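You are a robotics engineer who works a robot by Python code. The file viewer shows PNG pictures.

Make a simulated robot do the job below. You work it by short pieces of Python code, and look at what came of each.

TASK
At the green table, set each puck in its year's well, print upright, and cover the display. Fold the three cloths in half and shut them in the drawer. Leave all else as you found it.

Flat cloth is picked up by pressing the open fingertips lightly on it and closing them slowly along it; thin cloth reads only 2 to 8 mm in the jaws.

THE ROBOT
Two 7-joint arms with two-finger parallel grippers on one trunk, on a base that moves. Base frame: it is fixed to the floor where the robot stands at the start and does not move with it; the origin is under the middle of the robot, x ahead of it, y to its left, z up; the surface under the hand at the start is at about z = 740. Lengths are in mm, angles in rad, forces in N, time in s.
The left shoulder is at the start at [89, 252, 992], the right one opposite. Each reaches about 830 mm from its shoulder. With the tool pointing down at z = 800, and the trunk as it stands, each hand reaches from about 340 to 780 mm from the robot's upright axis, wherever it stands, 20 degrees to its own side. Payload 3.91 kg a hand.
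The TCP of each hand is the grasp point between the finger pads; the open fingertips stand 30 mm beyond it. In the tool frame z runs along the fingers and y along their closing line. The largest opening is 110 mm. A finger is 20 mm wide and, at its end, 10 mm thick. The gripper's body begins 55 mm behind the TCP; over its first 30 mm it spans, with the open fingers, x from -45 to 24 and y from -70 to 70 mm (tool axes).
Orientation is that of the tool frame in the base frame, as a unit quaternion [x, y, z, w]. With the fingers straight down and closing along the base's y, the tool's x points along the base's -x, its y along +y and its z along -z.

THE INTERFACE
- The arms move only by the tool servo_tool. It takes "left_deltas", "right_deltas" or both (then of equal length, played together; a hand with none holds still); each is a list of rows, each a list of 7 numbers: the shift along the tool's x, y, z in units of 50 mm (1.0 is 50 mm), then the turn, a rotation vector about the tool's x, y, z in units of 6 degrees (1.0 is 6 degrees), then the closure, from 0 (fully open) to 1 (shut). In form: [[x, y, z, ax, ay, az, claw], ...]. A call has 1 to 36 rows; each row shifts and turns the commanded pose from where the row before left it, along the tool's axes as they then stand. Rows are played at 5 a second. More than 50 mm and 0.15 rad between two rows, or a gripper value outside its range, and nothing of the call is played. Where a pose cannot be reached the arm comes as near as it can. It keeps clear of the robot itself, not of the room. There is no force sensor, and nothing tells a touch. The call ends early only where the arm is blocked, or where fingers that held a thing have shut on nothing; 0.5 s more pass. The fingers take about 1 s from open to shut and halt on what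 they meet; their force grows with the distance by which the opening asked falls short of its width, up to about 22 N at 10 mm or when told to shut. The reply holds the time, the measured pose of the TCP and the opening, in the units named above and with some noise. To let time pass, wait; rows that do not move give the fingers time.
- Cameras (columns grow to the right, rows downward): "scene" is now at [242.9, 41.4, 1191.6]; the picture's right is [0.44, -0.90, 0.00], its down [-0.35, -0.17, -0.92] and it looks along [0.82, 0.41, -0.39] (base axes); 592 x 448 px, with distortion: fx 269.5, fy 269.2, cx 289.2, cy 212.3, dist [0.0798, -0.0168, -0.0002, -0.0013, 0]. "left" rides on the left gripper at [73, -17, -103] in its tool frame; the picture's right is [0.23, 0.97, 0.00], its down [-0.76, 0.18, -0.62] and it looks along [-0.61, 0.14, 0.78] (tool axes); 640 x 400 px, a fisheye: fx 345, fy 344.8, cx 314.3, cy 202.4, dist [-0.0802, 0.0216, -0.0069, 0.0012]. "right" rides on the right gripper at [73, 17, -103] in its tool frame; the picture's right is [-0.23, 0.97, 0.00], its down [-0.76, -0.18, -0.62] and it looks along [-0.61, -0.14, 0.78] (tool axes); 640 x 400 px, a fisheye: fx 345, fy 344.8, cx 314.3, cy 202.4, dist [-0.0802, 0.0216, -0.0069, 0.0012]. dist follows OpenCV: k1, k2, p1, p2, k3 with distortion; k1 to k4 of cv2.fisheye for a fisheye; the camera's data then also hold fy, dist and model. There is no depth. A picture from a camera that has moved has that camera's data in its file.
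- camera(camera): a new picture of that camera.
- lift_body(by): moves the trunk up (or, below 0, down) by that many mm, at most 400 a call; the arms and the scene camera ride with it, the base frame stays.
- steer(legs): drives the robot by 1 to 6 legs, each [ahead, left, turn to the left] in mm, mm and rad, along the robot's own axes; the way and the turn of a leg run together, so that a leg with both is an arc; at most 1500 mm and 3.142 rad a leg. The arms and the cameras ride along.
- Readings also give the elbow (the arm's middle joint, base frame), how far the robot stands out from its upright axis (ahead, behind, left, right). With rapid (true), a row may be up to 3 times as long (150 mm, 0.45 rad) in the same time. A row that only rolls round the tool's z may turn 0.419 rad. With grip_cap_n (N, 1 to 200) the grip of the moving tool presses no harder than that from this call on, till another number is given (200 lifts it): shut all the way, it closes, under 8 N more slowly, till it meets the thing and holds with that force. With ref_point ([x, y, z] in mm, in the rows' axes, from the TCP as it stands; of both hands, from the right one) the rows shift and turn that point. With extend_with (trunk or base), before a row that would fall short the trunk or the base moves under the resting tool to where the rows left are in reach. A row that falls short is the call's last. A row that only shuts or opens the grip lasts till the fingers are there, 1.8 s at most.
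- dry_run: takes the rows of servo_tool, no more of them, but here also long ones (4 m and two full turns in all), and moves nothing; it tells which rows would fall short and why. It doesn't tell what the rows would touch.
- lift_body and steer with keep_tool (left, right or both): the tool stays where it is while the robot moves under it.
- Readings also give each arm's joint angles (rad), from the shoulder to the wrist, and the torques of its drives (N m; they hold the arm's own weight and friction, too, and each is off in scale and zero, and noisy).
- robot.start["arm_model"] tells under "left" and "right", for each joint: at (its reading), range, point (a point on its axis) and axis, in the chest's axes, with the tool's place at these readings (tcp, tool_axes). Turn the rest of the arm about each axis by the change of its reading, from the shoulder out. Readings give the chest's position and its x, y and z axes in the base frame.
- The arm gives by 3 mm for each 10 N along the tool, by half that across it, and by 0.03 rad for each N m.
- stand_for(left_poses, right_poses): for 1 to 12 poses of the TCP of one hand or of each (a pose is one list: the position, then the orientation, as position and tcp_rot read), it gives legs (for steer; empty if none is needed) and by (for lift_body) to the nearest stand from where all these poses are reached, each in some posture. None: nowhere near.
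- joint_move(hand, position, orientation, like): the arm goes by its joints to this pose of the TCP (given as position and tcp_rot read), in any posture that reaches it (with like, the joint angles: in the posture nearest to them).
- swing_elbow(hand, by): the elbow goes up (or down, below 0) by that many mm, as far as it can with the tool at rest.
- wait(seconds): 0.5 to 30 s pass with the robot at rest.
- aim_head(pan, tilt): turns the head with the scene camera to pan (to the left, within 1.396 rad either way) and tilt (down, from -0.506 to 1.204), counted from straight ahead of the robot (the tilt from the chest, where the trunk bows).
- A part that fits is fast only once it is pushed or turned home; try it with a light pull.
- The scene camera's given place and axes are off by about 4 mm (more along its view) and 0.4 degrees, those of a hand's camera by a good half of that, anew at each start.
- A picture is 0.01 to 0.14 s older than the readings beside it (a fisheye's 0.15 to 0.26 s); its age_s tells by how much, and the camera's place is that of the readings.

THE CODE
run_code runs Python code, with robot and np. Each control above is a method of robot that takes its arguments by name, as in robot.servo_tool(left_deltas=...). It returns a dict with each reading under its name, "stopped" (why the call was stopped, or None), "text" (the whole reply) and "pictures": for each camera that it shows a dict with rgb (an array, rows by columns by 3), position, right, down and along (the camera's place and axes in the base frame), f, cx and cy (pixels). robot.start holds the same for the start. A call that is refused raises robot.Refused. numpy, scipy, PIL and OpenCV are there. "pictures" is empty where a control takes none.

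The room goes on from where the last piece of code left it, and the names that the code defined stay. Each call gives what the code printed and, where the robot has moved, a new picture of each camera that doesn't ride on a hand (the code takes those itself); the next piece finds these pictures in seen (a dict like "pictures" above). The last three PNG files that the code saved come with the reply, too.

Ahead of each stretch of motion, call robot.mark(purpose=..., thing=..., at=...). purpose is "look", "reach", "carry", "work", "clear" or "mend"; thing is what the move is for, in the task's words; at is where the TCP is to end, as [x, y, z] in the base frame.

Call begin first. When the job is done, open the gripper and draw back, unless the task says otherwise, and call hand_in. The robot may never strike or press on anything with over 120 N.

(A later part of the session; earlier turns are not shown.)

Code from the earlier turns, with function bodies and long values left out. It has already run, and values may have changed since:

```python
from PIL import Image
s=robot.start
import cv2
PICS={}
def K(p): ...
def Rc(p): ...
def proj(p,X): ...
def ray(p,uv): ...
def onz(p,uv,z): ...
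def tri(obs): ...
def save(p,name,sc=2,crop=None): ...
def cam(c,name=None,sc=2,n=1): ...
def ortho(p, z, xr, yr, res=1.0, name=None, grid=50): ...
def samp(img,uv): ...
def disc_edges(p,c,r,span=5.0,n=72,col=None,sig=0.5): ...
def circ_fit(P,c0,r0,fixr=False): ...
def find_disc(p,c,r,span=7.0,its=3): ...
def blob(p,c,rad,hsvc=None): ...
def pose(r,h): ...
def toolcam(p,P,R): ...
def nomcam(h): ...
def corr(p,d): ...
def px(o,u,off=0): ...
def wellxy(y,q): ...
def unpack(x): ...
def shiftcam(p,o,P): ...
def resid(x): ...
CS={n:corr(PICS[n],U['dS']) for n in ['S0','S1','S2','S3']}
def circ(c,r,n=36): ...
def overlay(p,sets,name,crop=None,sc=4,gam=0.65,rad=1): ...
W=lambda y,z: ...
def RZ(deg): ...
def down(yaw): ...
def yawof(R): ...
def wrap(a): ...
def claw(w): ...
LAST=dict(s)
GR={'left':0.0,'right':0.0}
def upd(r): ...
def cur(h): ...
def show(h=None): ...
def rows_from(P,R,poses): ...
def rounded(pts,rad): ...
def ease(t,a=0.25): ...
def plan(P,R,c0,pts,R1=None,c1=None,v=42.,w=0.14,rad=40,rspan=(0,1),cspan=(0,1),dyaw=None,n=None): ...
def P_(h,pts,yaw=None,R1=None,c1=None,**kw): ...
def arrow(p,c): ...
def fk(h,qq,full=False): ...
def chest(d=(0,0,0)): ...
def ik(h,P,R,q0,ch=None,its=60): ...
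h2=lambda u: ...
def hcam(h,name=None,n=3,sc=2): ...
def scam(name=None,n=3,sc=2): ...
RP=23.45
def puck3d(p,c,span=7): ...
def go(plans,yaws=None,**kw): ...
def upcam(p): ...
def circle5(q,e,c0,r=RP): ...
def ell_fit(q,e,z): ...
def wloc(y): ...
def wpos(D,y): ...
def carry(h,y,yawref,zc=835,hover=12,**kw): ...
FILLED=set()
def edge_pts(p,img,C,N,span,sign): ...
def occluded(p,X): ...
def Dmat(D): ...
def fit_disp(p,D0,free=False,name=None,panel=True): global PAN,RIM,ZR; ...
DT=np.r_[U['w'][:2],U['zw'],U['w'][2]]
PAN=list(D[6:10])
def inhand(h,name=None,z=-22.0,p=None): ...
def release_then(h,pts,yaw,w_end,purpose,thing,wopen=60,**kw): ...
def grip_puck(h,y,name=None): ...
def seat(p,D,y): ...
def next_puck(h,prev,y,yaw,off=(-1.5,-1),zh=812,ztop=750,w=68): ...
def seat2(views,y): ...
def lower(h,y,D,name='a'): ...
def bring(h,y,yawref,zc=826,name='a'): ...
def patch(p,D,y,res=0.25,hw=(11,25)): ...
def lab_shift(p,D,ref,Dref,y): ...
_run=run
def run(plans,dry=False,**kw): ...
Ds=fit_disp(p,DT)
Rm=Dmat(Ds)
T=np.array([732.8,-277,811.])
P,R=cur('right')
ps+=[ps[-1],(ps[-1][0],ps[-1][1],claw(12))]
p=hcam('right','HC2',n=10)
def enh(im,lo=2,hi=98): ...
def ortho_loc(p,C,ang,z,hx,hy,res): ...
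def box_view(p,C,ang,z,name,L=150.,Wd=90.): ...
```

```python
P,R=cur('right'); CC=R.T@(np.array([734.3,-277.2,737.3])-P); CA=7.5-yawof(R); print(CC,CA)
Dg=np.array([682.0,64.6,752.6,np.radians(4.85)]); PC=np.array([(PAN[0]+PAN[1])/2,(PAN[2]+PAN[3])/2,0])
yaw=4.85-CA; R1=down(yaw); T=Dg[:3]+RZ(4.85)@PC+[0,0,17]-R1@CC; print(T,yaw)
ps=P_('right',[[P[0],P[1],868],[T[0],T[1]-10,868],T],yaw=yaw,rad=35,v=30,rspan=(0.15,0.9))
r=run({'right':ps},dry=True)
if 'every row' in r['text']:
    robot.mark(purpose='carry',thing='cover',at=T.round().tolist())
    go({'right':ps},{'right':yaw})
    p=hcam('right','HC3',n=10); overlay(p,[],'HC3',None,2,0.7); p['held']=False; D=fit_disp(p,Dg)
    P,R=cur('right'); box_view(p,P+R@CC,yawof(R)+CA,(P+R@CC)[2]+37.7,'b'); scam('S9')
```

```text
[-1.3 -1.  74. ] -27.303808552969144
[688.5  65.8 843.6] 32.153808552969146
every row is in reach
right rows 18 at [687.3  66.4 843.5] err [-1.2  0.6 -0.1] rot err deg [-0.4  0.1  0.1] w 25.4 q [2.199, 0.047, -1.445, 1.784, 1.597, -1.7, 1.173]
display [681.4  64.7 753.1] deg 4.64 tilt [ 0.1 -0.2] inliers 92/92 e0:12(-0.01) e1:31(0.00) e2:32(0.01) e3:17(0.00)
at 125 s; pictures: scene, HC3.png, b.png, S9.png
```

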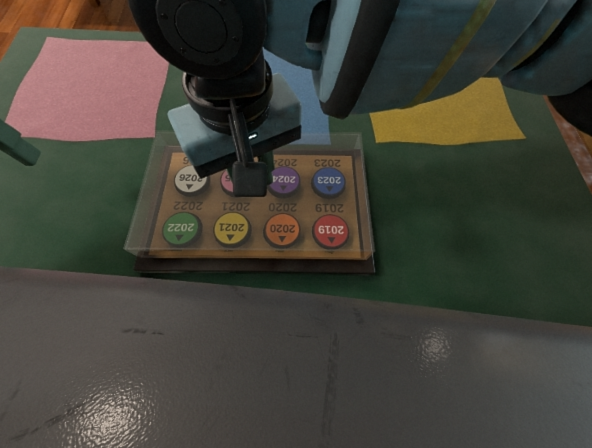

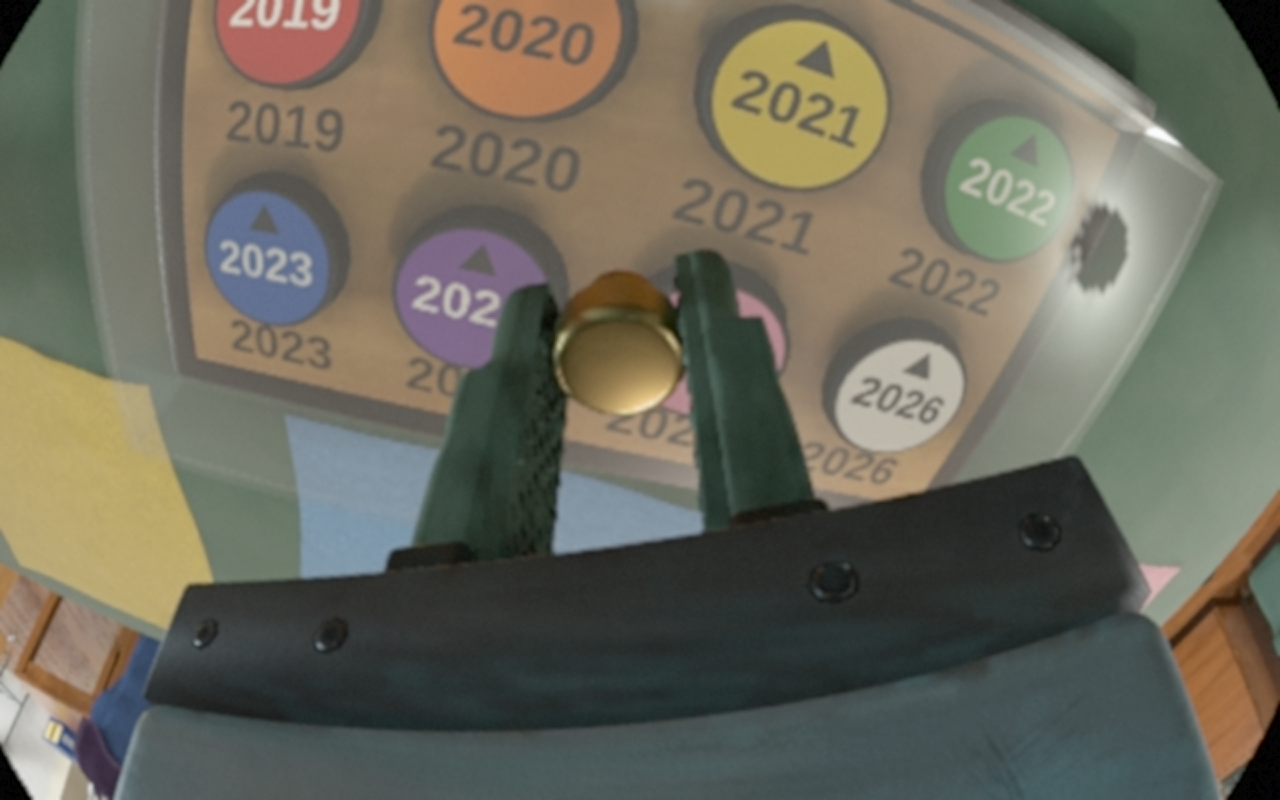

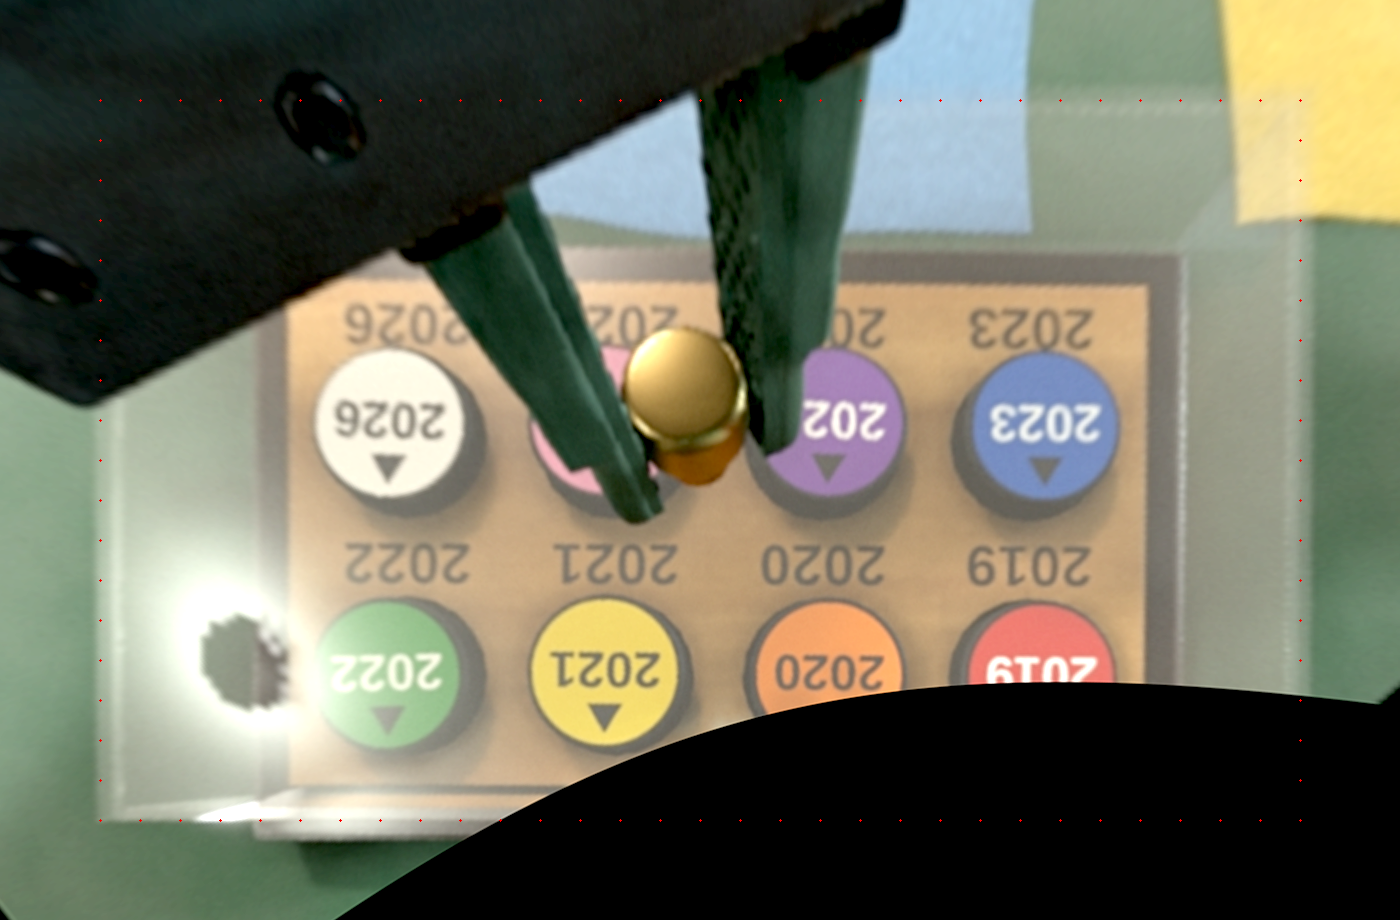

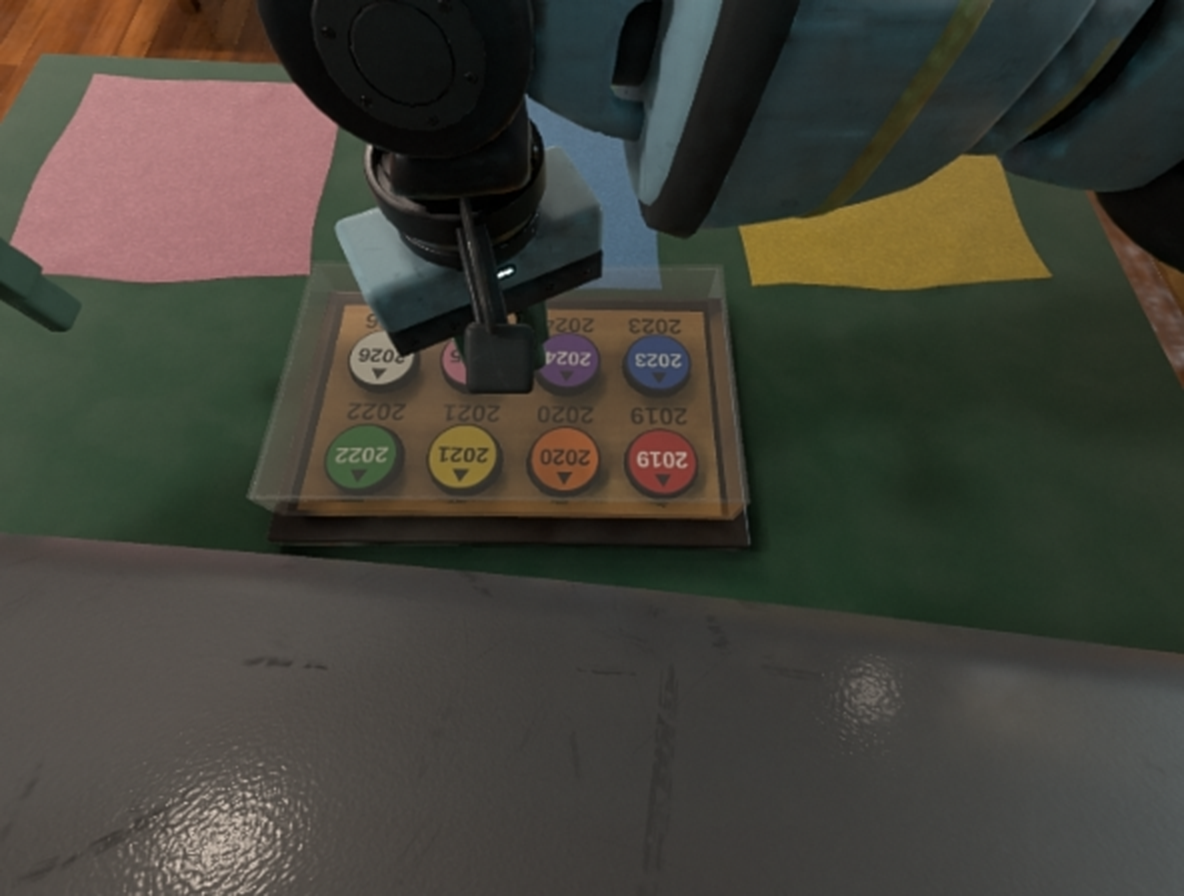

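```python
CC2=CC+R.T@(RZ(4.7)@[0.3,-0.6,0]); yaw=np.degrees(D[3])-CA; R1=down(yaw); T=D[:3]+Dmat(D)@PC+[0,0,-0.8]-R1@CC2; print(T-P,yaw)
robot.mark(purpose='carry',thing='cover',at=T.round().tolist())
go({'right':[(T+[0,0,dz],R1,GR['right']) for dz in (14,10,6.5,3,0,0)]},{'right':yaw}); print(LAST['right_joint torques'])
p=hcam('right','HC4',n=10); overlay(p,[],'HC4',None,2,0.7); p['held']=False; D2=fit_disp(p,D)
P,R=cur('right'); print('cover bottom centre, from its seat',P+R@CC2-(D2[:3]+Dmat(D2)@PC))
p=scam('S10',n=6); overlay(p,[],'b',(115,125,395,285),5,0.7)
```

```text
[  0.3   0.1 -17.2] 31.946695568886724
right rows 6 at [688.2  66.  826.9] err [ 0.6 -0.5  0.6] rot err deg [ 0.4 -0.1  0.1] w 25.4 q [2.169, 0.058, -1.466, 1.796, 1.559, -1.672, 1.176]
[16.75, -0.27, 8.15, -0.11, -0.29, -0.17, -0.1]
display [681.8  64.6 752.6] deg 4.60 tilt [-0.  -0.1] inliers 68/69 e0:8(-0.01) e1:31(-0.00) e2:27(0.00) e3:3(-0.08)
cover bottom centre, from its seat [0.4 0.1 0.3]
at 126 s; pictures: scene, HC4.png, S10.png, b.png
```

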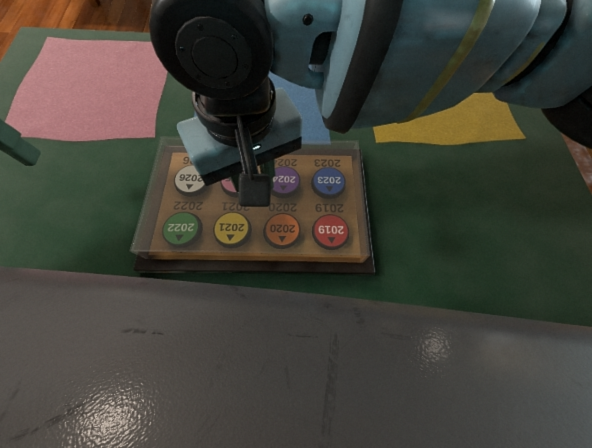

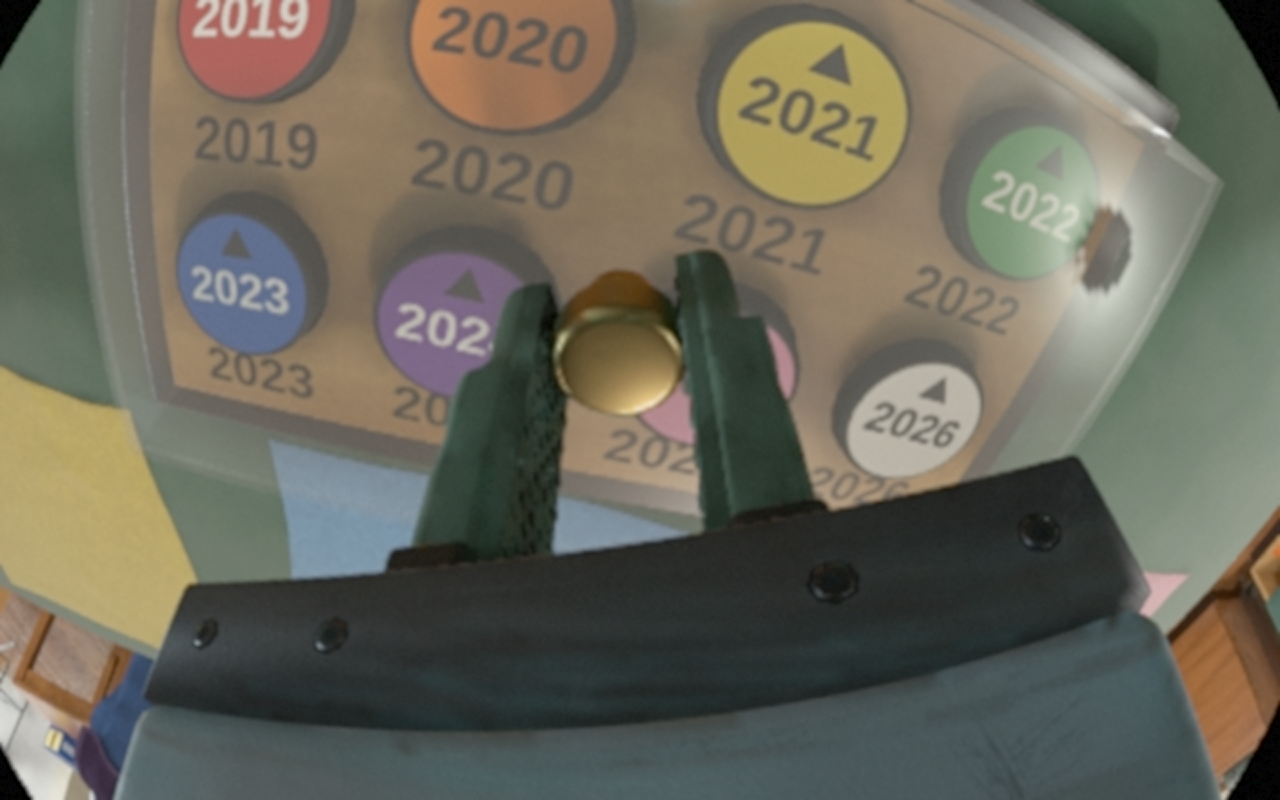

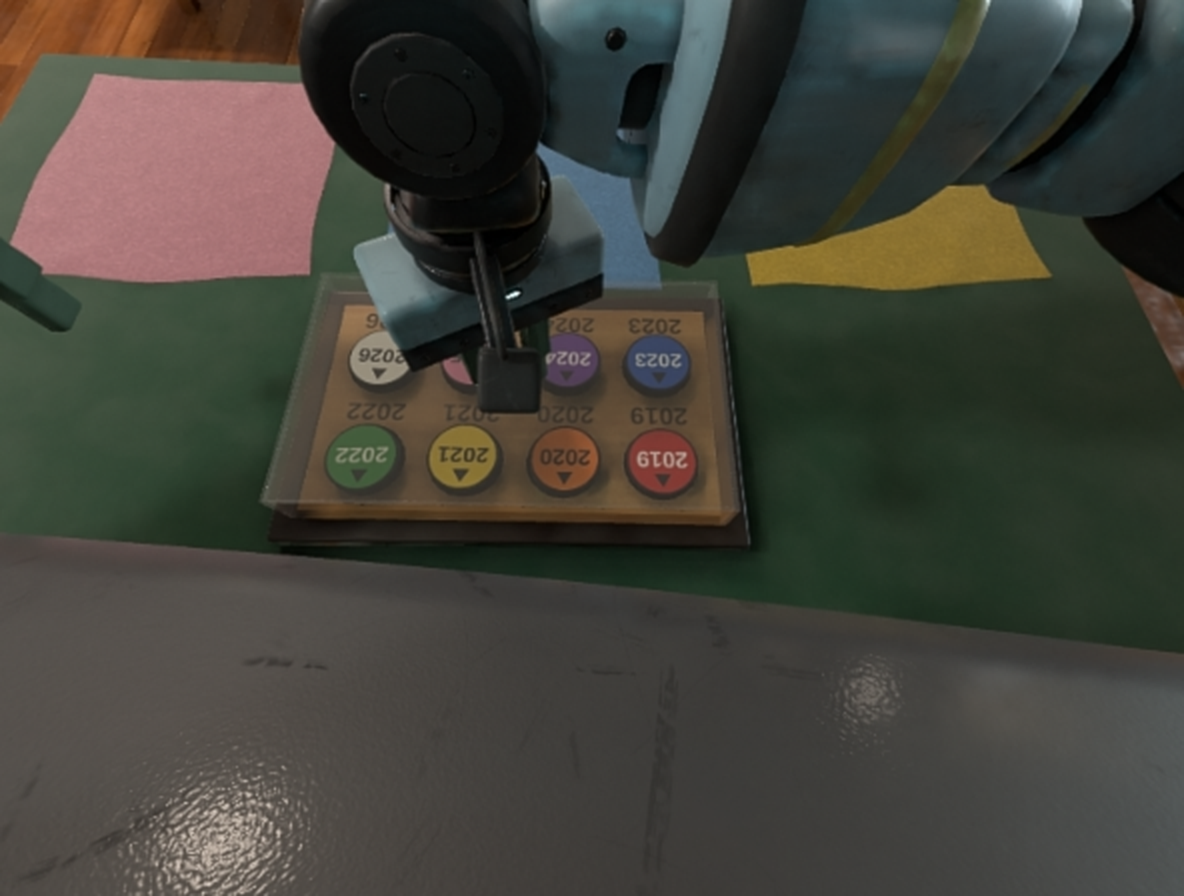

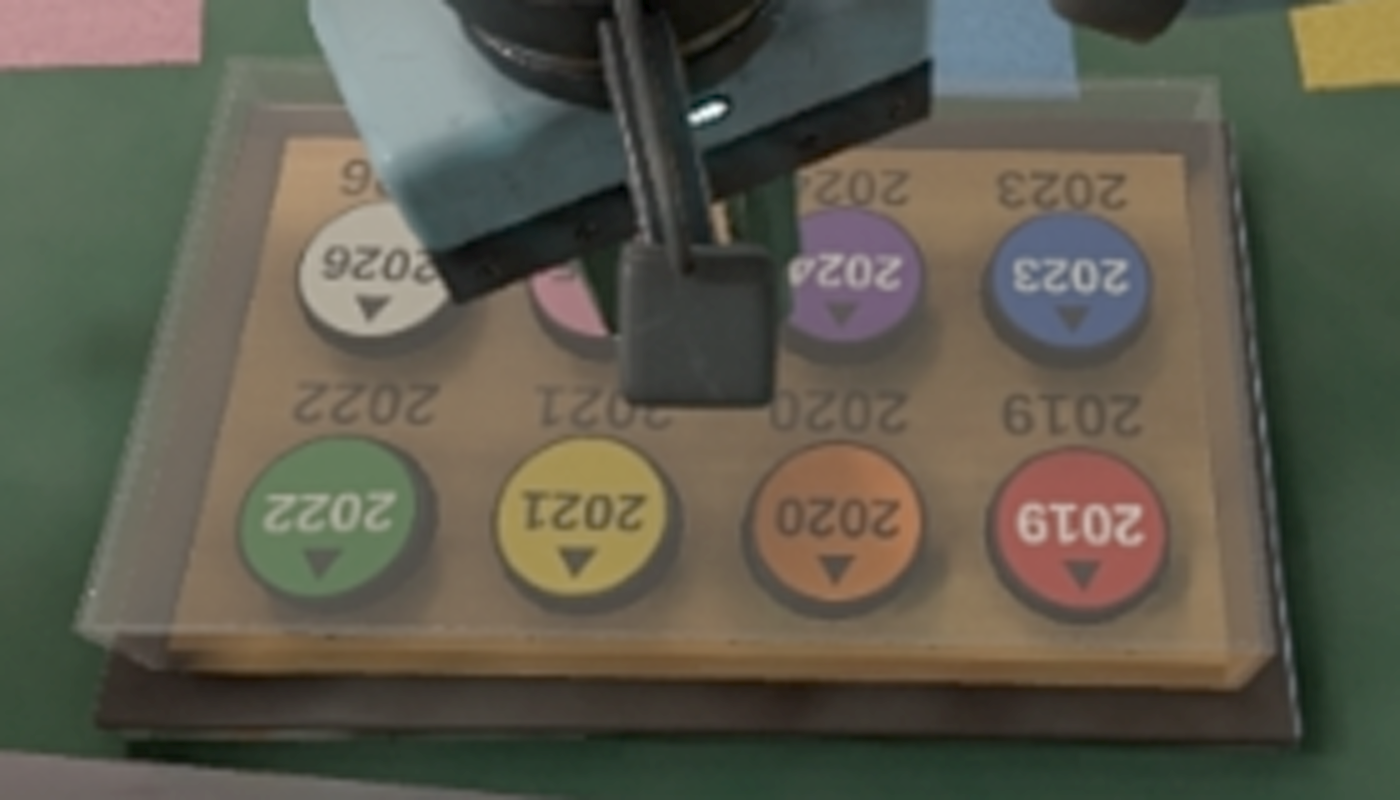

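```python
P=cur('right')[0]
release_then('right',[[P[0],P[1],885],[680,-170,900]],5,50,'clear','cover',wopen=44,prev='cover',rad=40)
p=scam('S11',n=8); Ds=fit_disp(p,DT); Rm=Dmat(Ds)
cor=lambda z,a=90.5,b=151: Ds[:3]+(np.array([[x,y,z] for x in(-a,a) for y in(-b,b)])+PC)@Rm.T
overlay(p,[cor(0),cor(38.5)],'a',(115,125,395,285),5,0.7,2)
print('chair wheels',onz(PICS['H2023'],h2([(1080,495),(1202,320),(1232,390),(1168,485)]),30), onz(CS['S3'],h2((292,585)),30))
def floor(ps,name,xr=(-600,2900),yr=(-1200,2400),res=3.0):
    ims=[ortho(p,0,xr,yr,res) for p in ps]; im=ims[0].copy()
    for k in ims[1:]: m=im.sum(2)==0; im[m]=k[m]
    for x in range(-500,int(xr[1]),500):
        r=int((xr[1]-x)/res); cv2.putText(im,str(x),(2,r+4),0,0.5,(255,255,255),1)
        for y in range(-1000,int(yr[1]),500): cv2.drawMarker(im,(int((yr[1]-y)/res),r),(255,255,255),0,9,1)
    for y in range(-1000,int(yr[1]),500): cv2.putText(im,str(y),(int((yr[1]-y)/res)-15,14),0,0.5,(255,255,255),1)
    Image.fromarray(im).save(name+'.png')
floor([CS['S0'],CS['S3']],'b'); floor([CS['S3']],'c')
```

```text
right rows 9 at [ 678.8 -169.6  900.4] err [-1.2  0.4  0.4] rot err deg [-0.1 -0.1 -0.2] w 50.3 q [2.314, 0.785, -1.344, 2.253, 1.826, -1.758, 1.415]
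display [667.5  56.5 769.1] deg 4.47 tilt [-0.2 -0. ] inliers 128/129 e0:70(-0.01) e1:46(0.01) e3:13(0.00)
chair wheels [[ 222.9 1698.6   30. ]
 [-181.4 1382.3   30. ]
 [-295.4 1681.1   30. ]
 [ -60.5 1893.7   30. ]] [[ 129.9 1372.    30. ]]
at 129 s; pictures: scene, a.png, b.png, c.png
```

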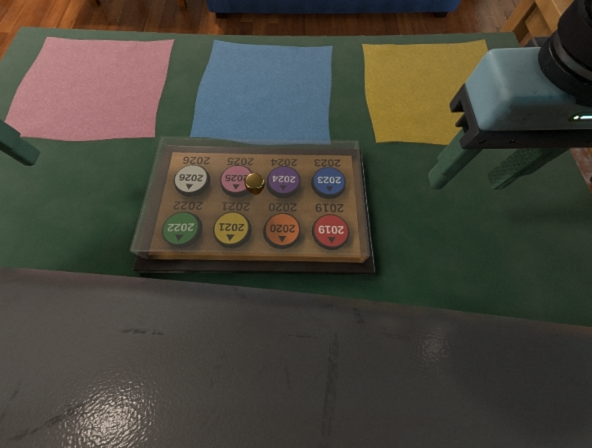

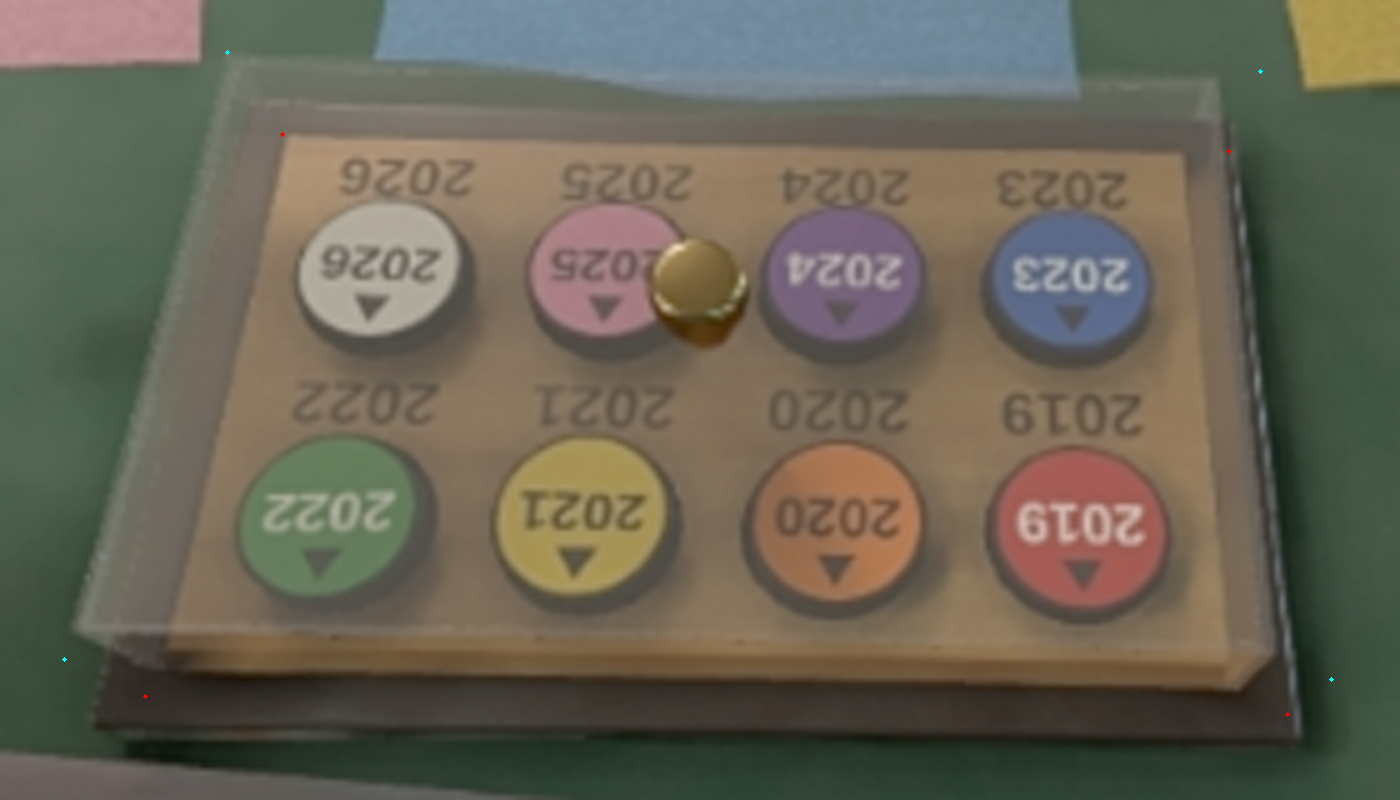

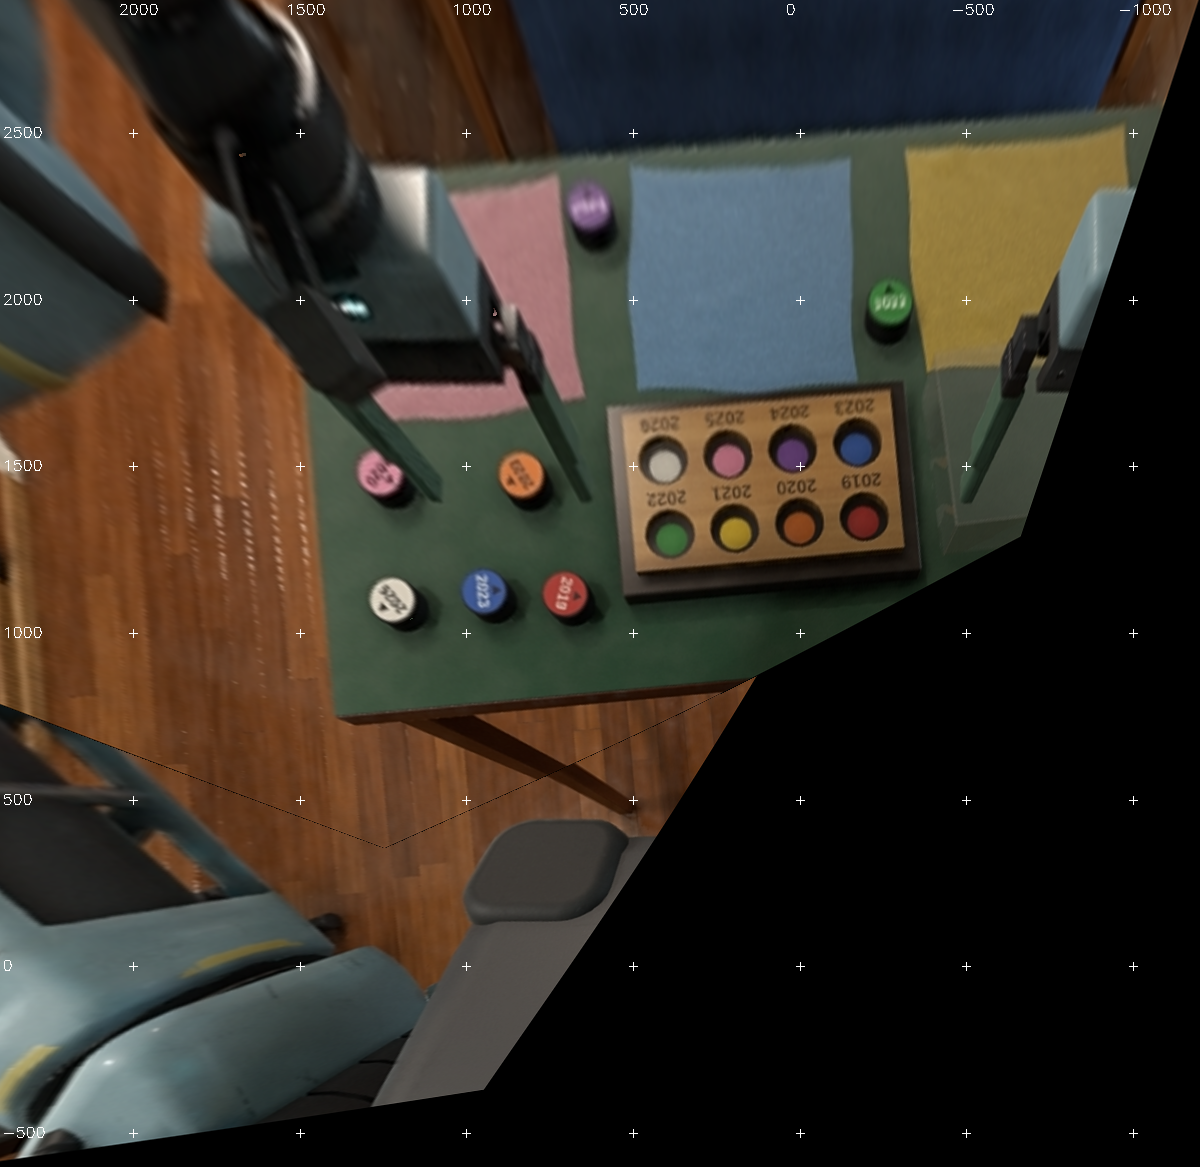

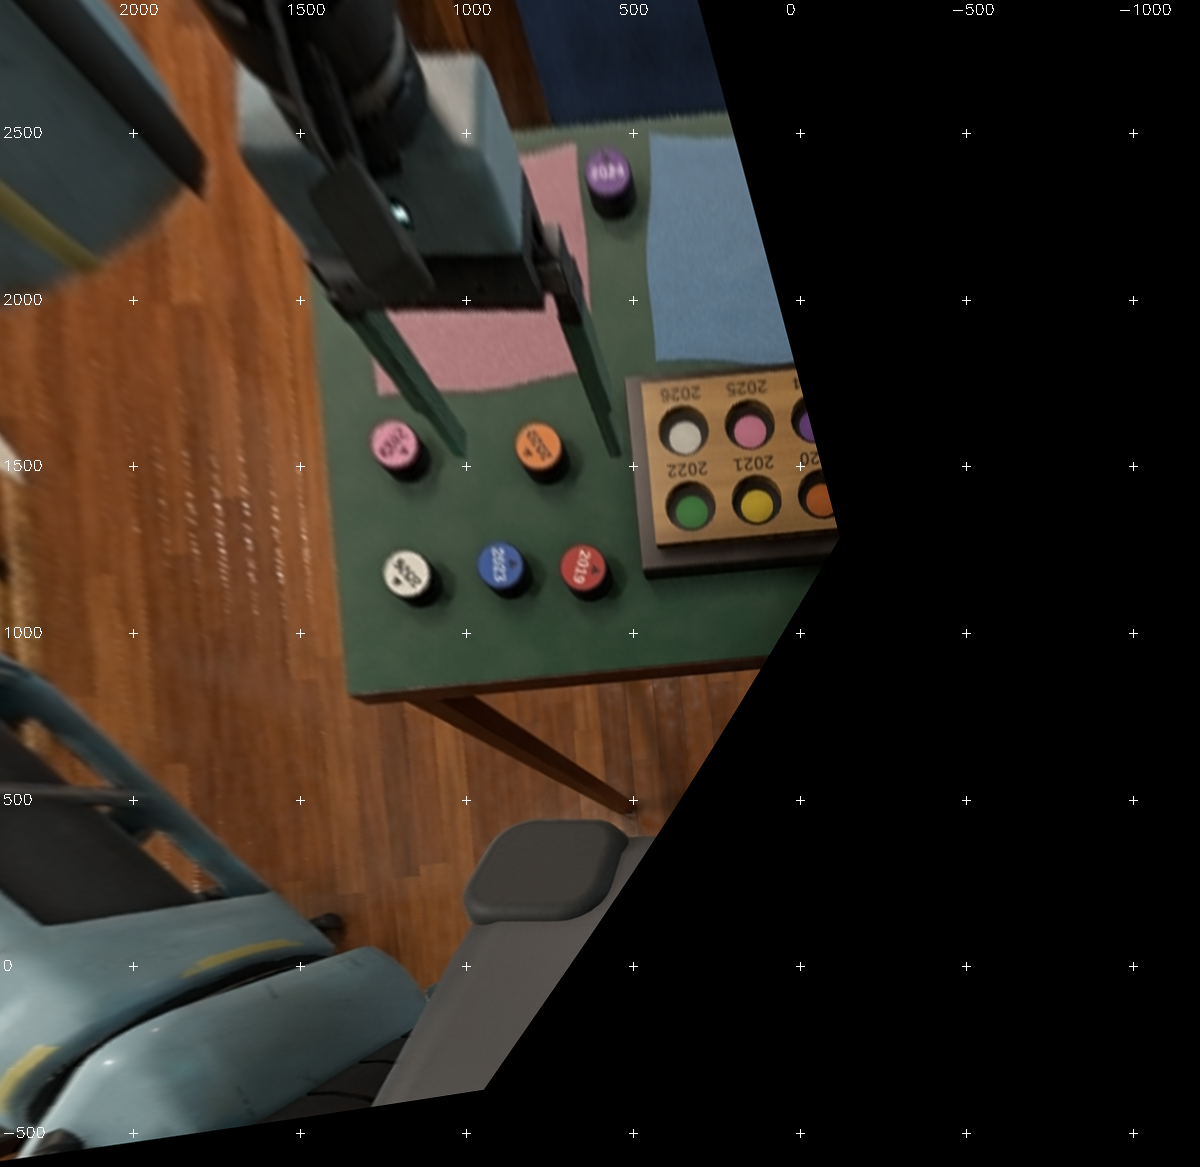

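```python
robot.mark(purpose='look',thing='way round the table to the drawer',at=cur('right')[0].round().tolist())
upd(robot.aim_head(pan=1.35,tilt=0.55))
p=scam('S12',n=4); floor([p],'b',(-900,2000),(-300,2700))
print('cabinet behind',onz(PICS['R22'],h2([(1215,120),(1197,355)]),0))
show()
```

```text
cabinet behind [[-414.8  365.3    0. ]
 [-502.8  915.3    0. ]]
left [659.3 346.  887.4] yaw 5.0 z-axis [-0.006, 0.002, -1.0] w 67.5 q [2.368, 1.388, -1.433, 2.318, 1.803, -1.773, 1.044] elbow [463.1, 574.0, 1010.0]
right [ 679.1 -169.7  900.4] yaw 4.9 z-axis [0.002, -0.004, -1.0] w 50.3 q [2.314, 0.785, -1.344, 2.253, 1.826, -1.758, 1.414] elbow [627.9, -466.9, 1027.2]
t 130.7 stopped None chest [358.7, -0.2, 1003.4] base [287.2, 0.7, 0.001]
at 131 s; pictures: scene, S12.png, b.png
```

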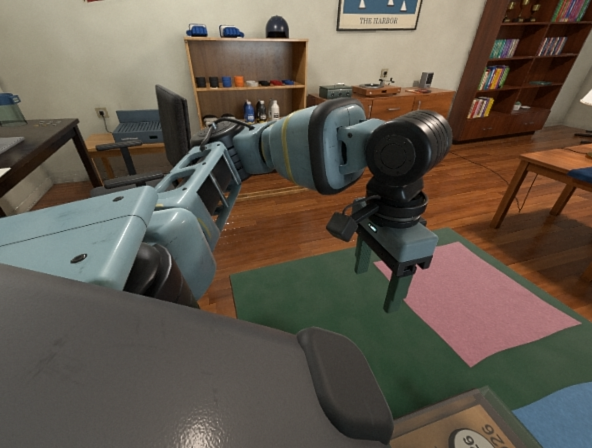

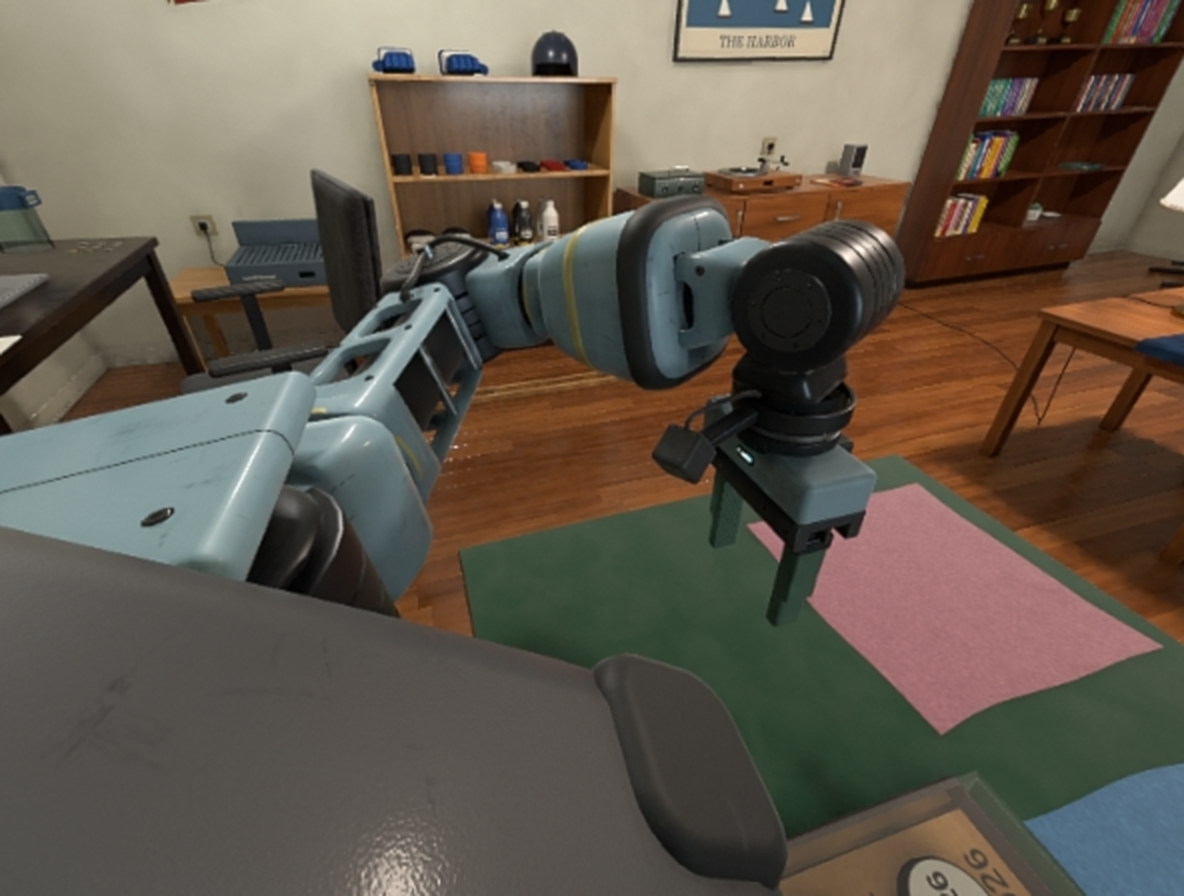

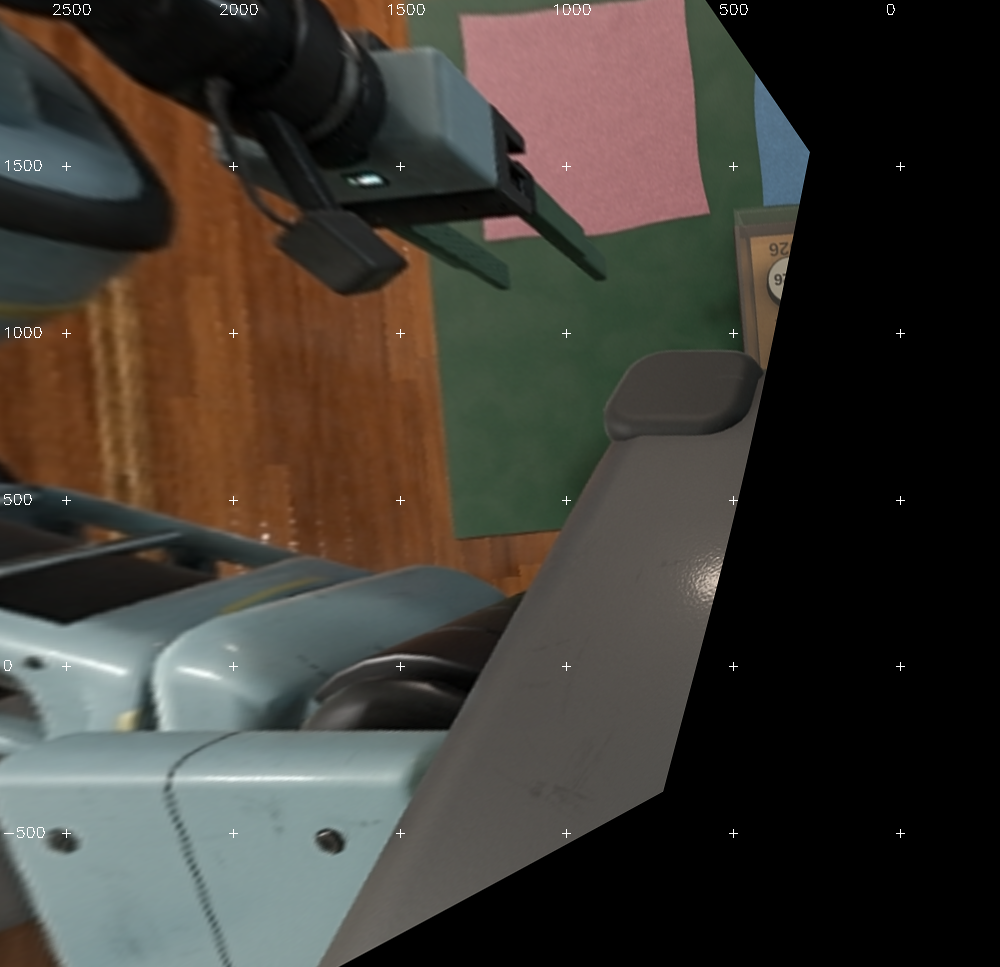

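```python
S12=PICS['S12']
print('chair back far top',tri([(CS['S3'],h2((141,178))),(S12,h2((312,171)))]))
print('chair back near top',tri([(CS['S3'],h2((247,205))),(S12,h2((371,200)))]))
print('near armrest front',tri([(CS['S3'],h2((86,411))),(S12,h2((211,366)))]))
print('side table leg',onz(S12,h2([(988,457),(1108,432)]),0),'corner',tri([(S12,h2((1041,311))),(CS['S1'],h2((119,63)))]))
print('desk leg',onz(S12,h2([(204,372)]),0),'desk top',onz(S12,h2([(157,239),(0,372)]),745))
ims=[]
for n in ('R22','L24','H2023','R21'):
    im=ortho(PICS[n],0,(-1200,600),(-600,2200),4.0); im=np.ascontiguousarray(np.clip((im/255.)**0.6*255,0,255).astype(np.uint8))
    for x in range(-1000,600,500):
        cv2.putText(im,str(x),(2,int((600-x)/4)+4),0,0.45,(255,255,255),1)
        for y in range(-500,2200,500): cv2.drawMarker(im,(int((2200-y)/4),int((600-x)/4)),(255,255,255),0,9,1)
    for y in range(-500,2200,500): cv2.putText(im,str(y),(int((2200-y)/4)-15,14),0,0.45,(255,255,255),1)
    ims.append(im)
Image.fromarray(np.vstack([np.hstack(ims[:2]),np.hstack(ims[2:])])).save('a.png')
overlay(PICS['R22'],[],'b',(520,0,640,400),3,0.55)
```

```text
chair back far top (array([ 128. , 1878.5,  969.8]), array([0.2, 0.2]))
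chair back near top (array([ 303. , 1538.2,  949.7]), array([1.1, 1.1]))
near armrest front (array([ -60.3, 1329.4,  653.4]), array([1.5, 1.5]))
side table leg [[2313.9 1399.1    0. ]
 [2885.  1445.9    0. ]] corner (array([2638.6, 1692.9,  429.6]), array([6.1, 6.1]))
desk leg [[-734.2 2818.6    0. ]] desk top [[-414.8 2153.8  745. ]
 [-285.7 1156.5  745. ]]
at 131 s; pictures: a.png, b.png
```

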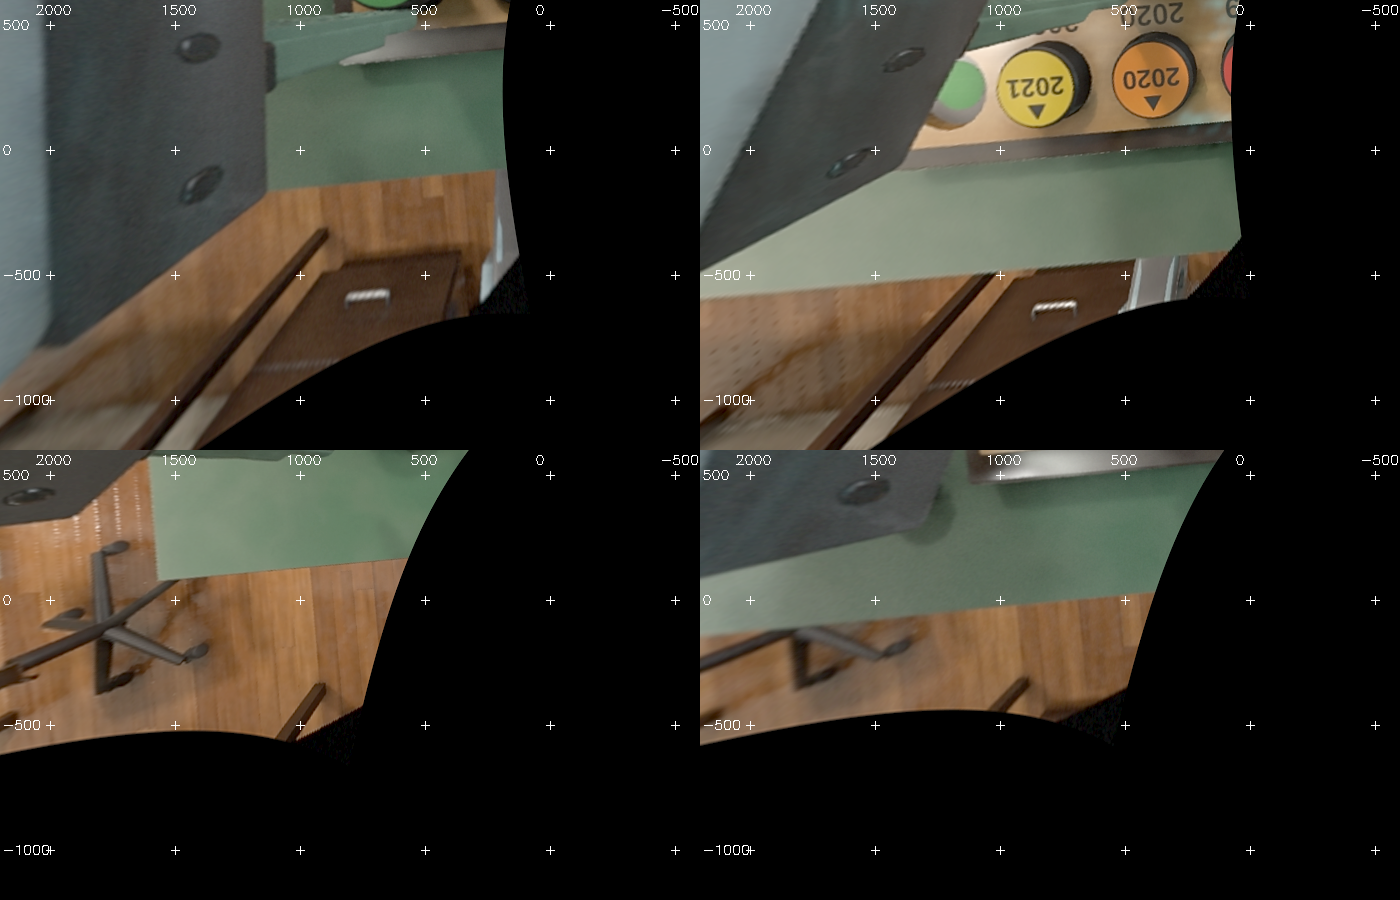

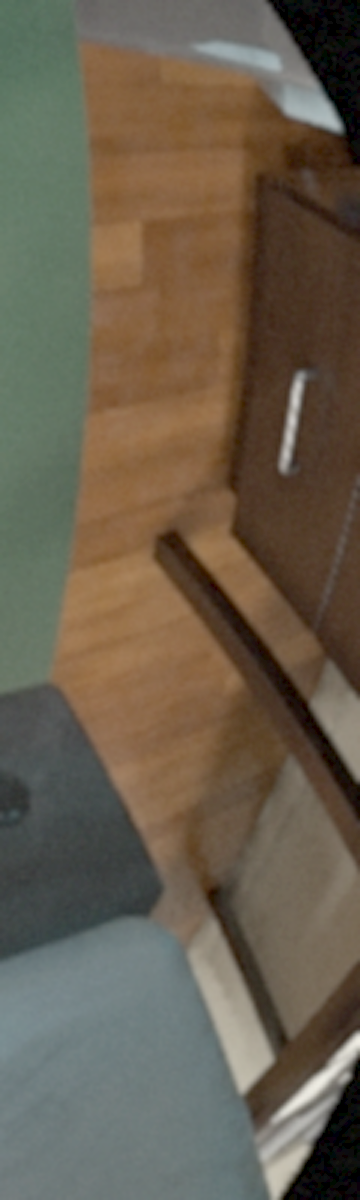

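```python
overlay(PICS['left'],[],'a',(0,0,160,110),7,0.55)
overlay(PICS['H2024'],[],'b',(0,230,110,400),6,0.55)
overlay(PICS['L24'],[],'c',(560,0,640,160),6,0.55)
p=PICS['left']
for z in (100,200,300,400,500): print(z,onz(p,h2([(33,68),(130,10),(75,15)]),z)-[179,1,0])
p=PICS['L24']
for z in (100,200,300,400,500): print(z,onz(p,h2([(1238,120),(1238,200)]),z)-[287,1,0])
```

```text
100 [[  16.8 -429.   100. ]
 [  66.9 -174.6  100. ]
 [   0.1 -288.4  100. ]]
200 [[  52.4 -316.5  200. ]
 [  96.4  -93.3  200. ]
 [  37.7 -193.1  200. ]]
300 [[  88.1 -203.9  300. ]
 [ 125.9  -12.   300. ]
 [  75.4  -97.9  300. ]]
400 [[123.7 -91.4 400. ]
 [155.4  69.4 400. ]
 [113.1  -2.6 400. ]]
500 [[159.3  21.1 500. ]
 [184.9 150.7 500. ]
 [150.8  92.7 500. ]]
100 [[-584.9  241.5  100. ]
 [-609.4  399.3  100. ]]
200 [[-461.6  206.3  200. ]
 [-483.   344.6  200. ]]
300 [[-338.2  171.1  300. ]
 [-356.6  289.9  300. ]]
400 [[-214.8  135.9  400. ]
 [-230.2  235.2  400. ]]
500 [[ -91.5  100.7  500. ]
 [-103.8  180.5  500. ]]
at 131 s; pictures: a.png, b.png, c.png
```

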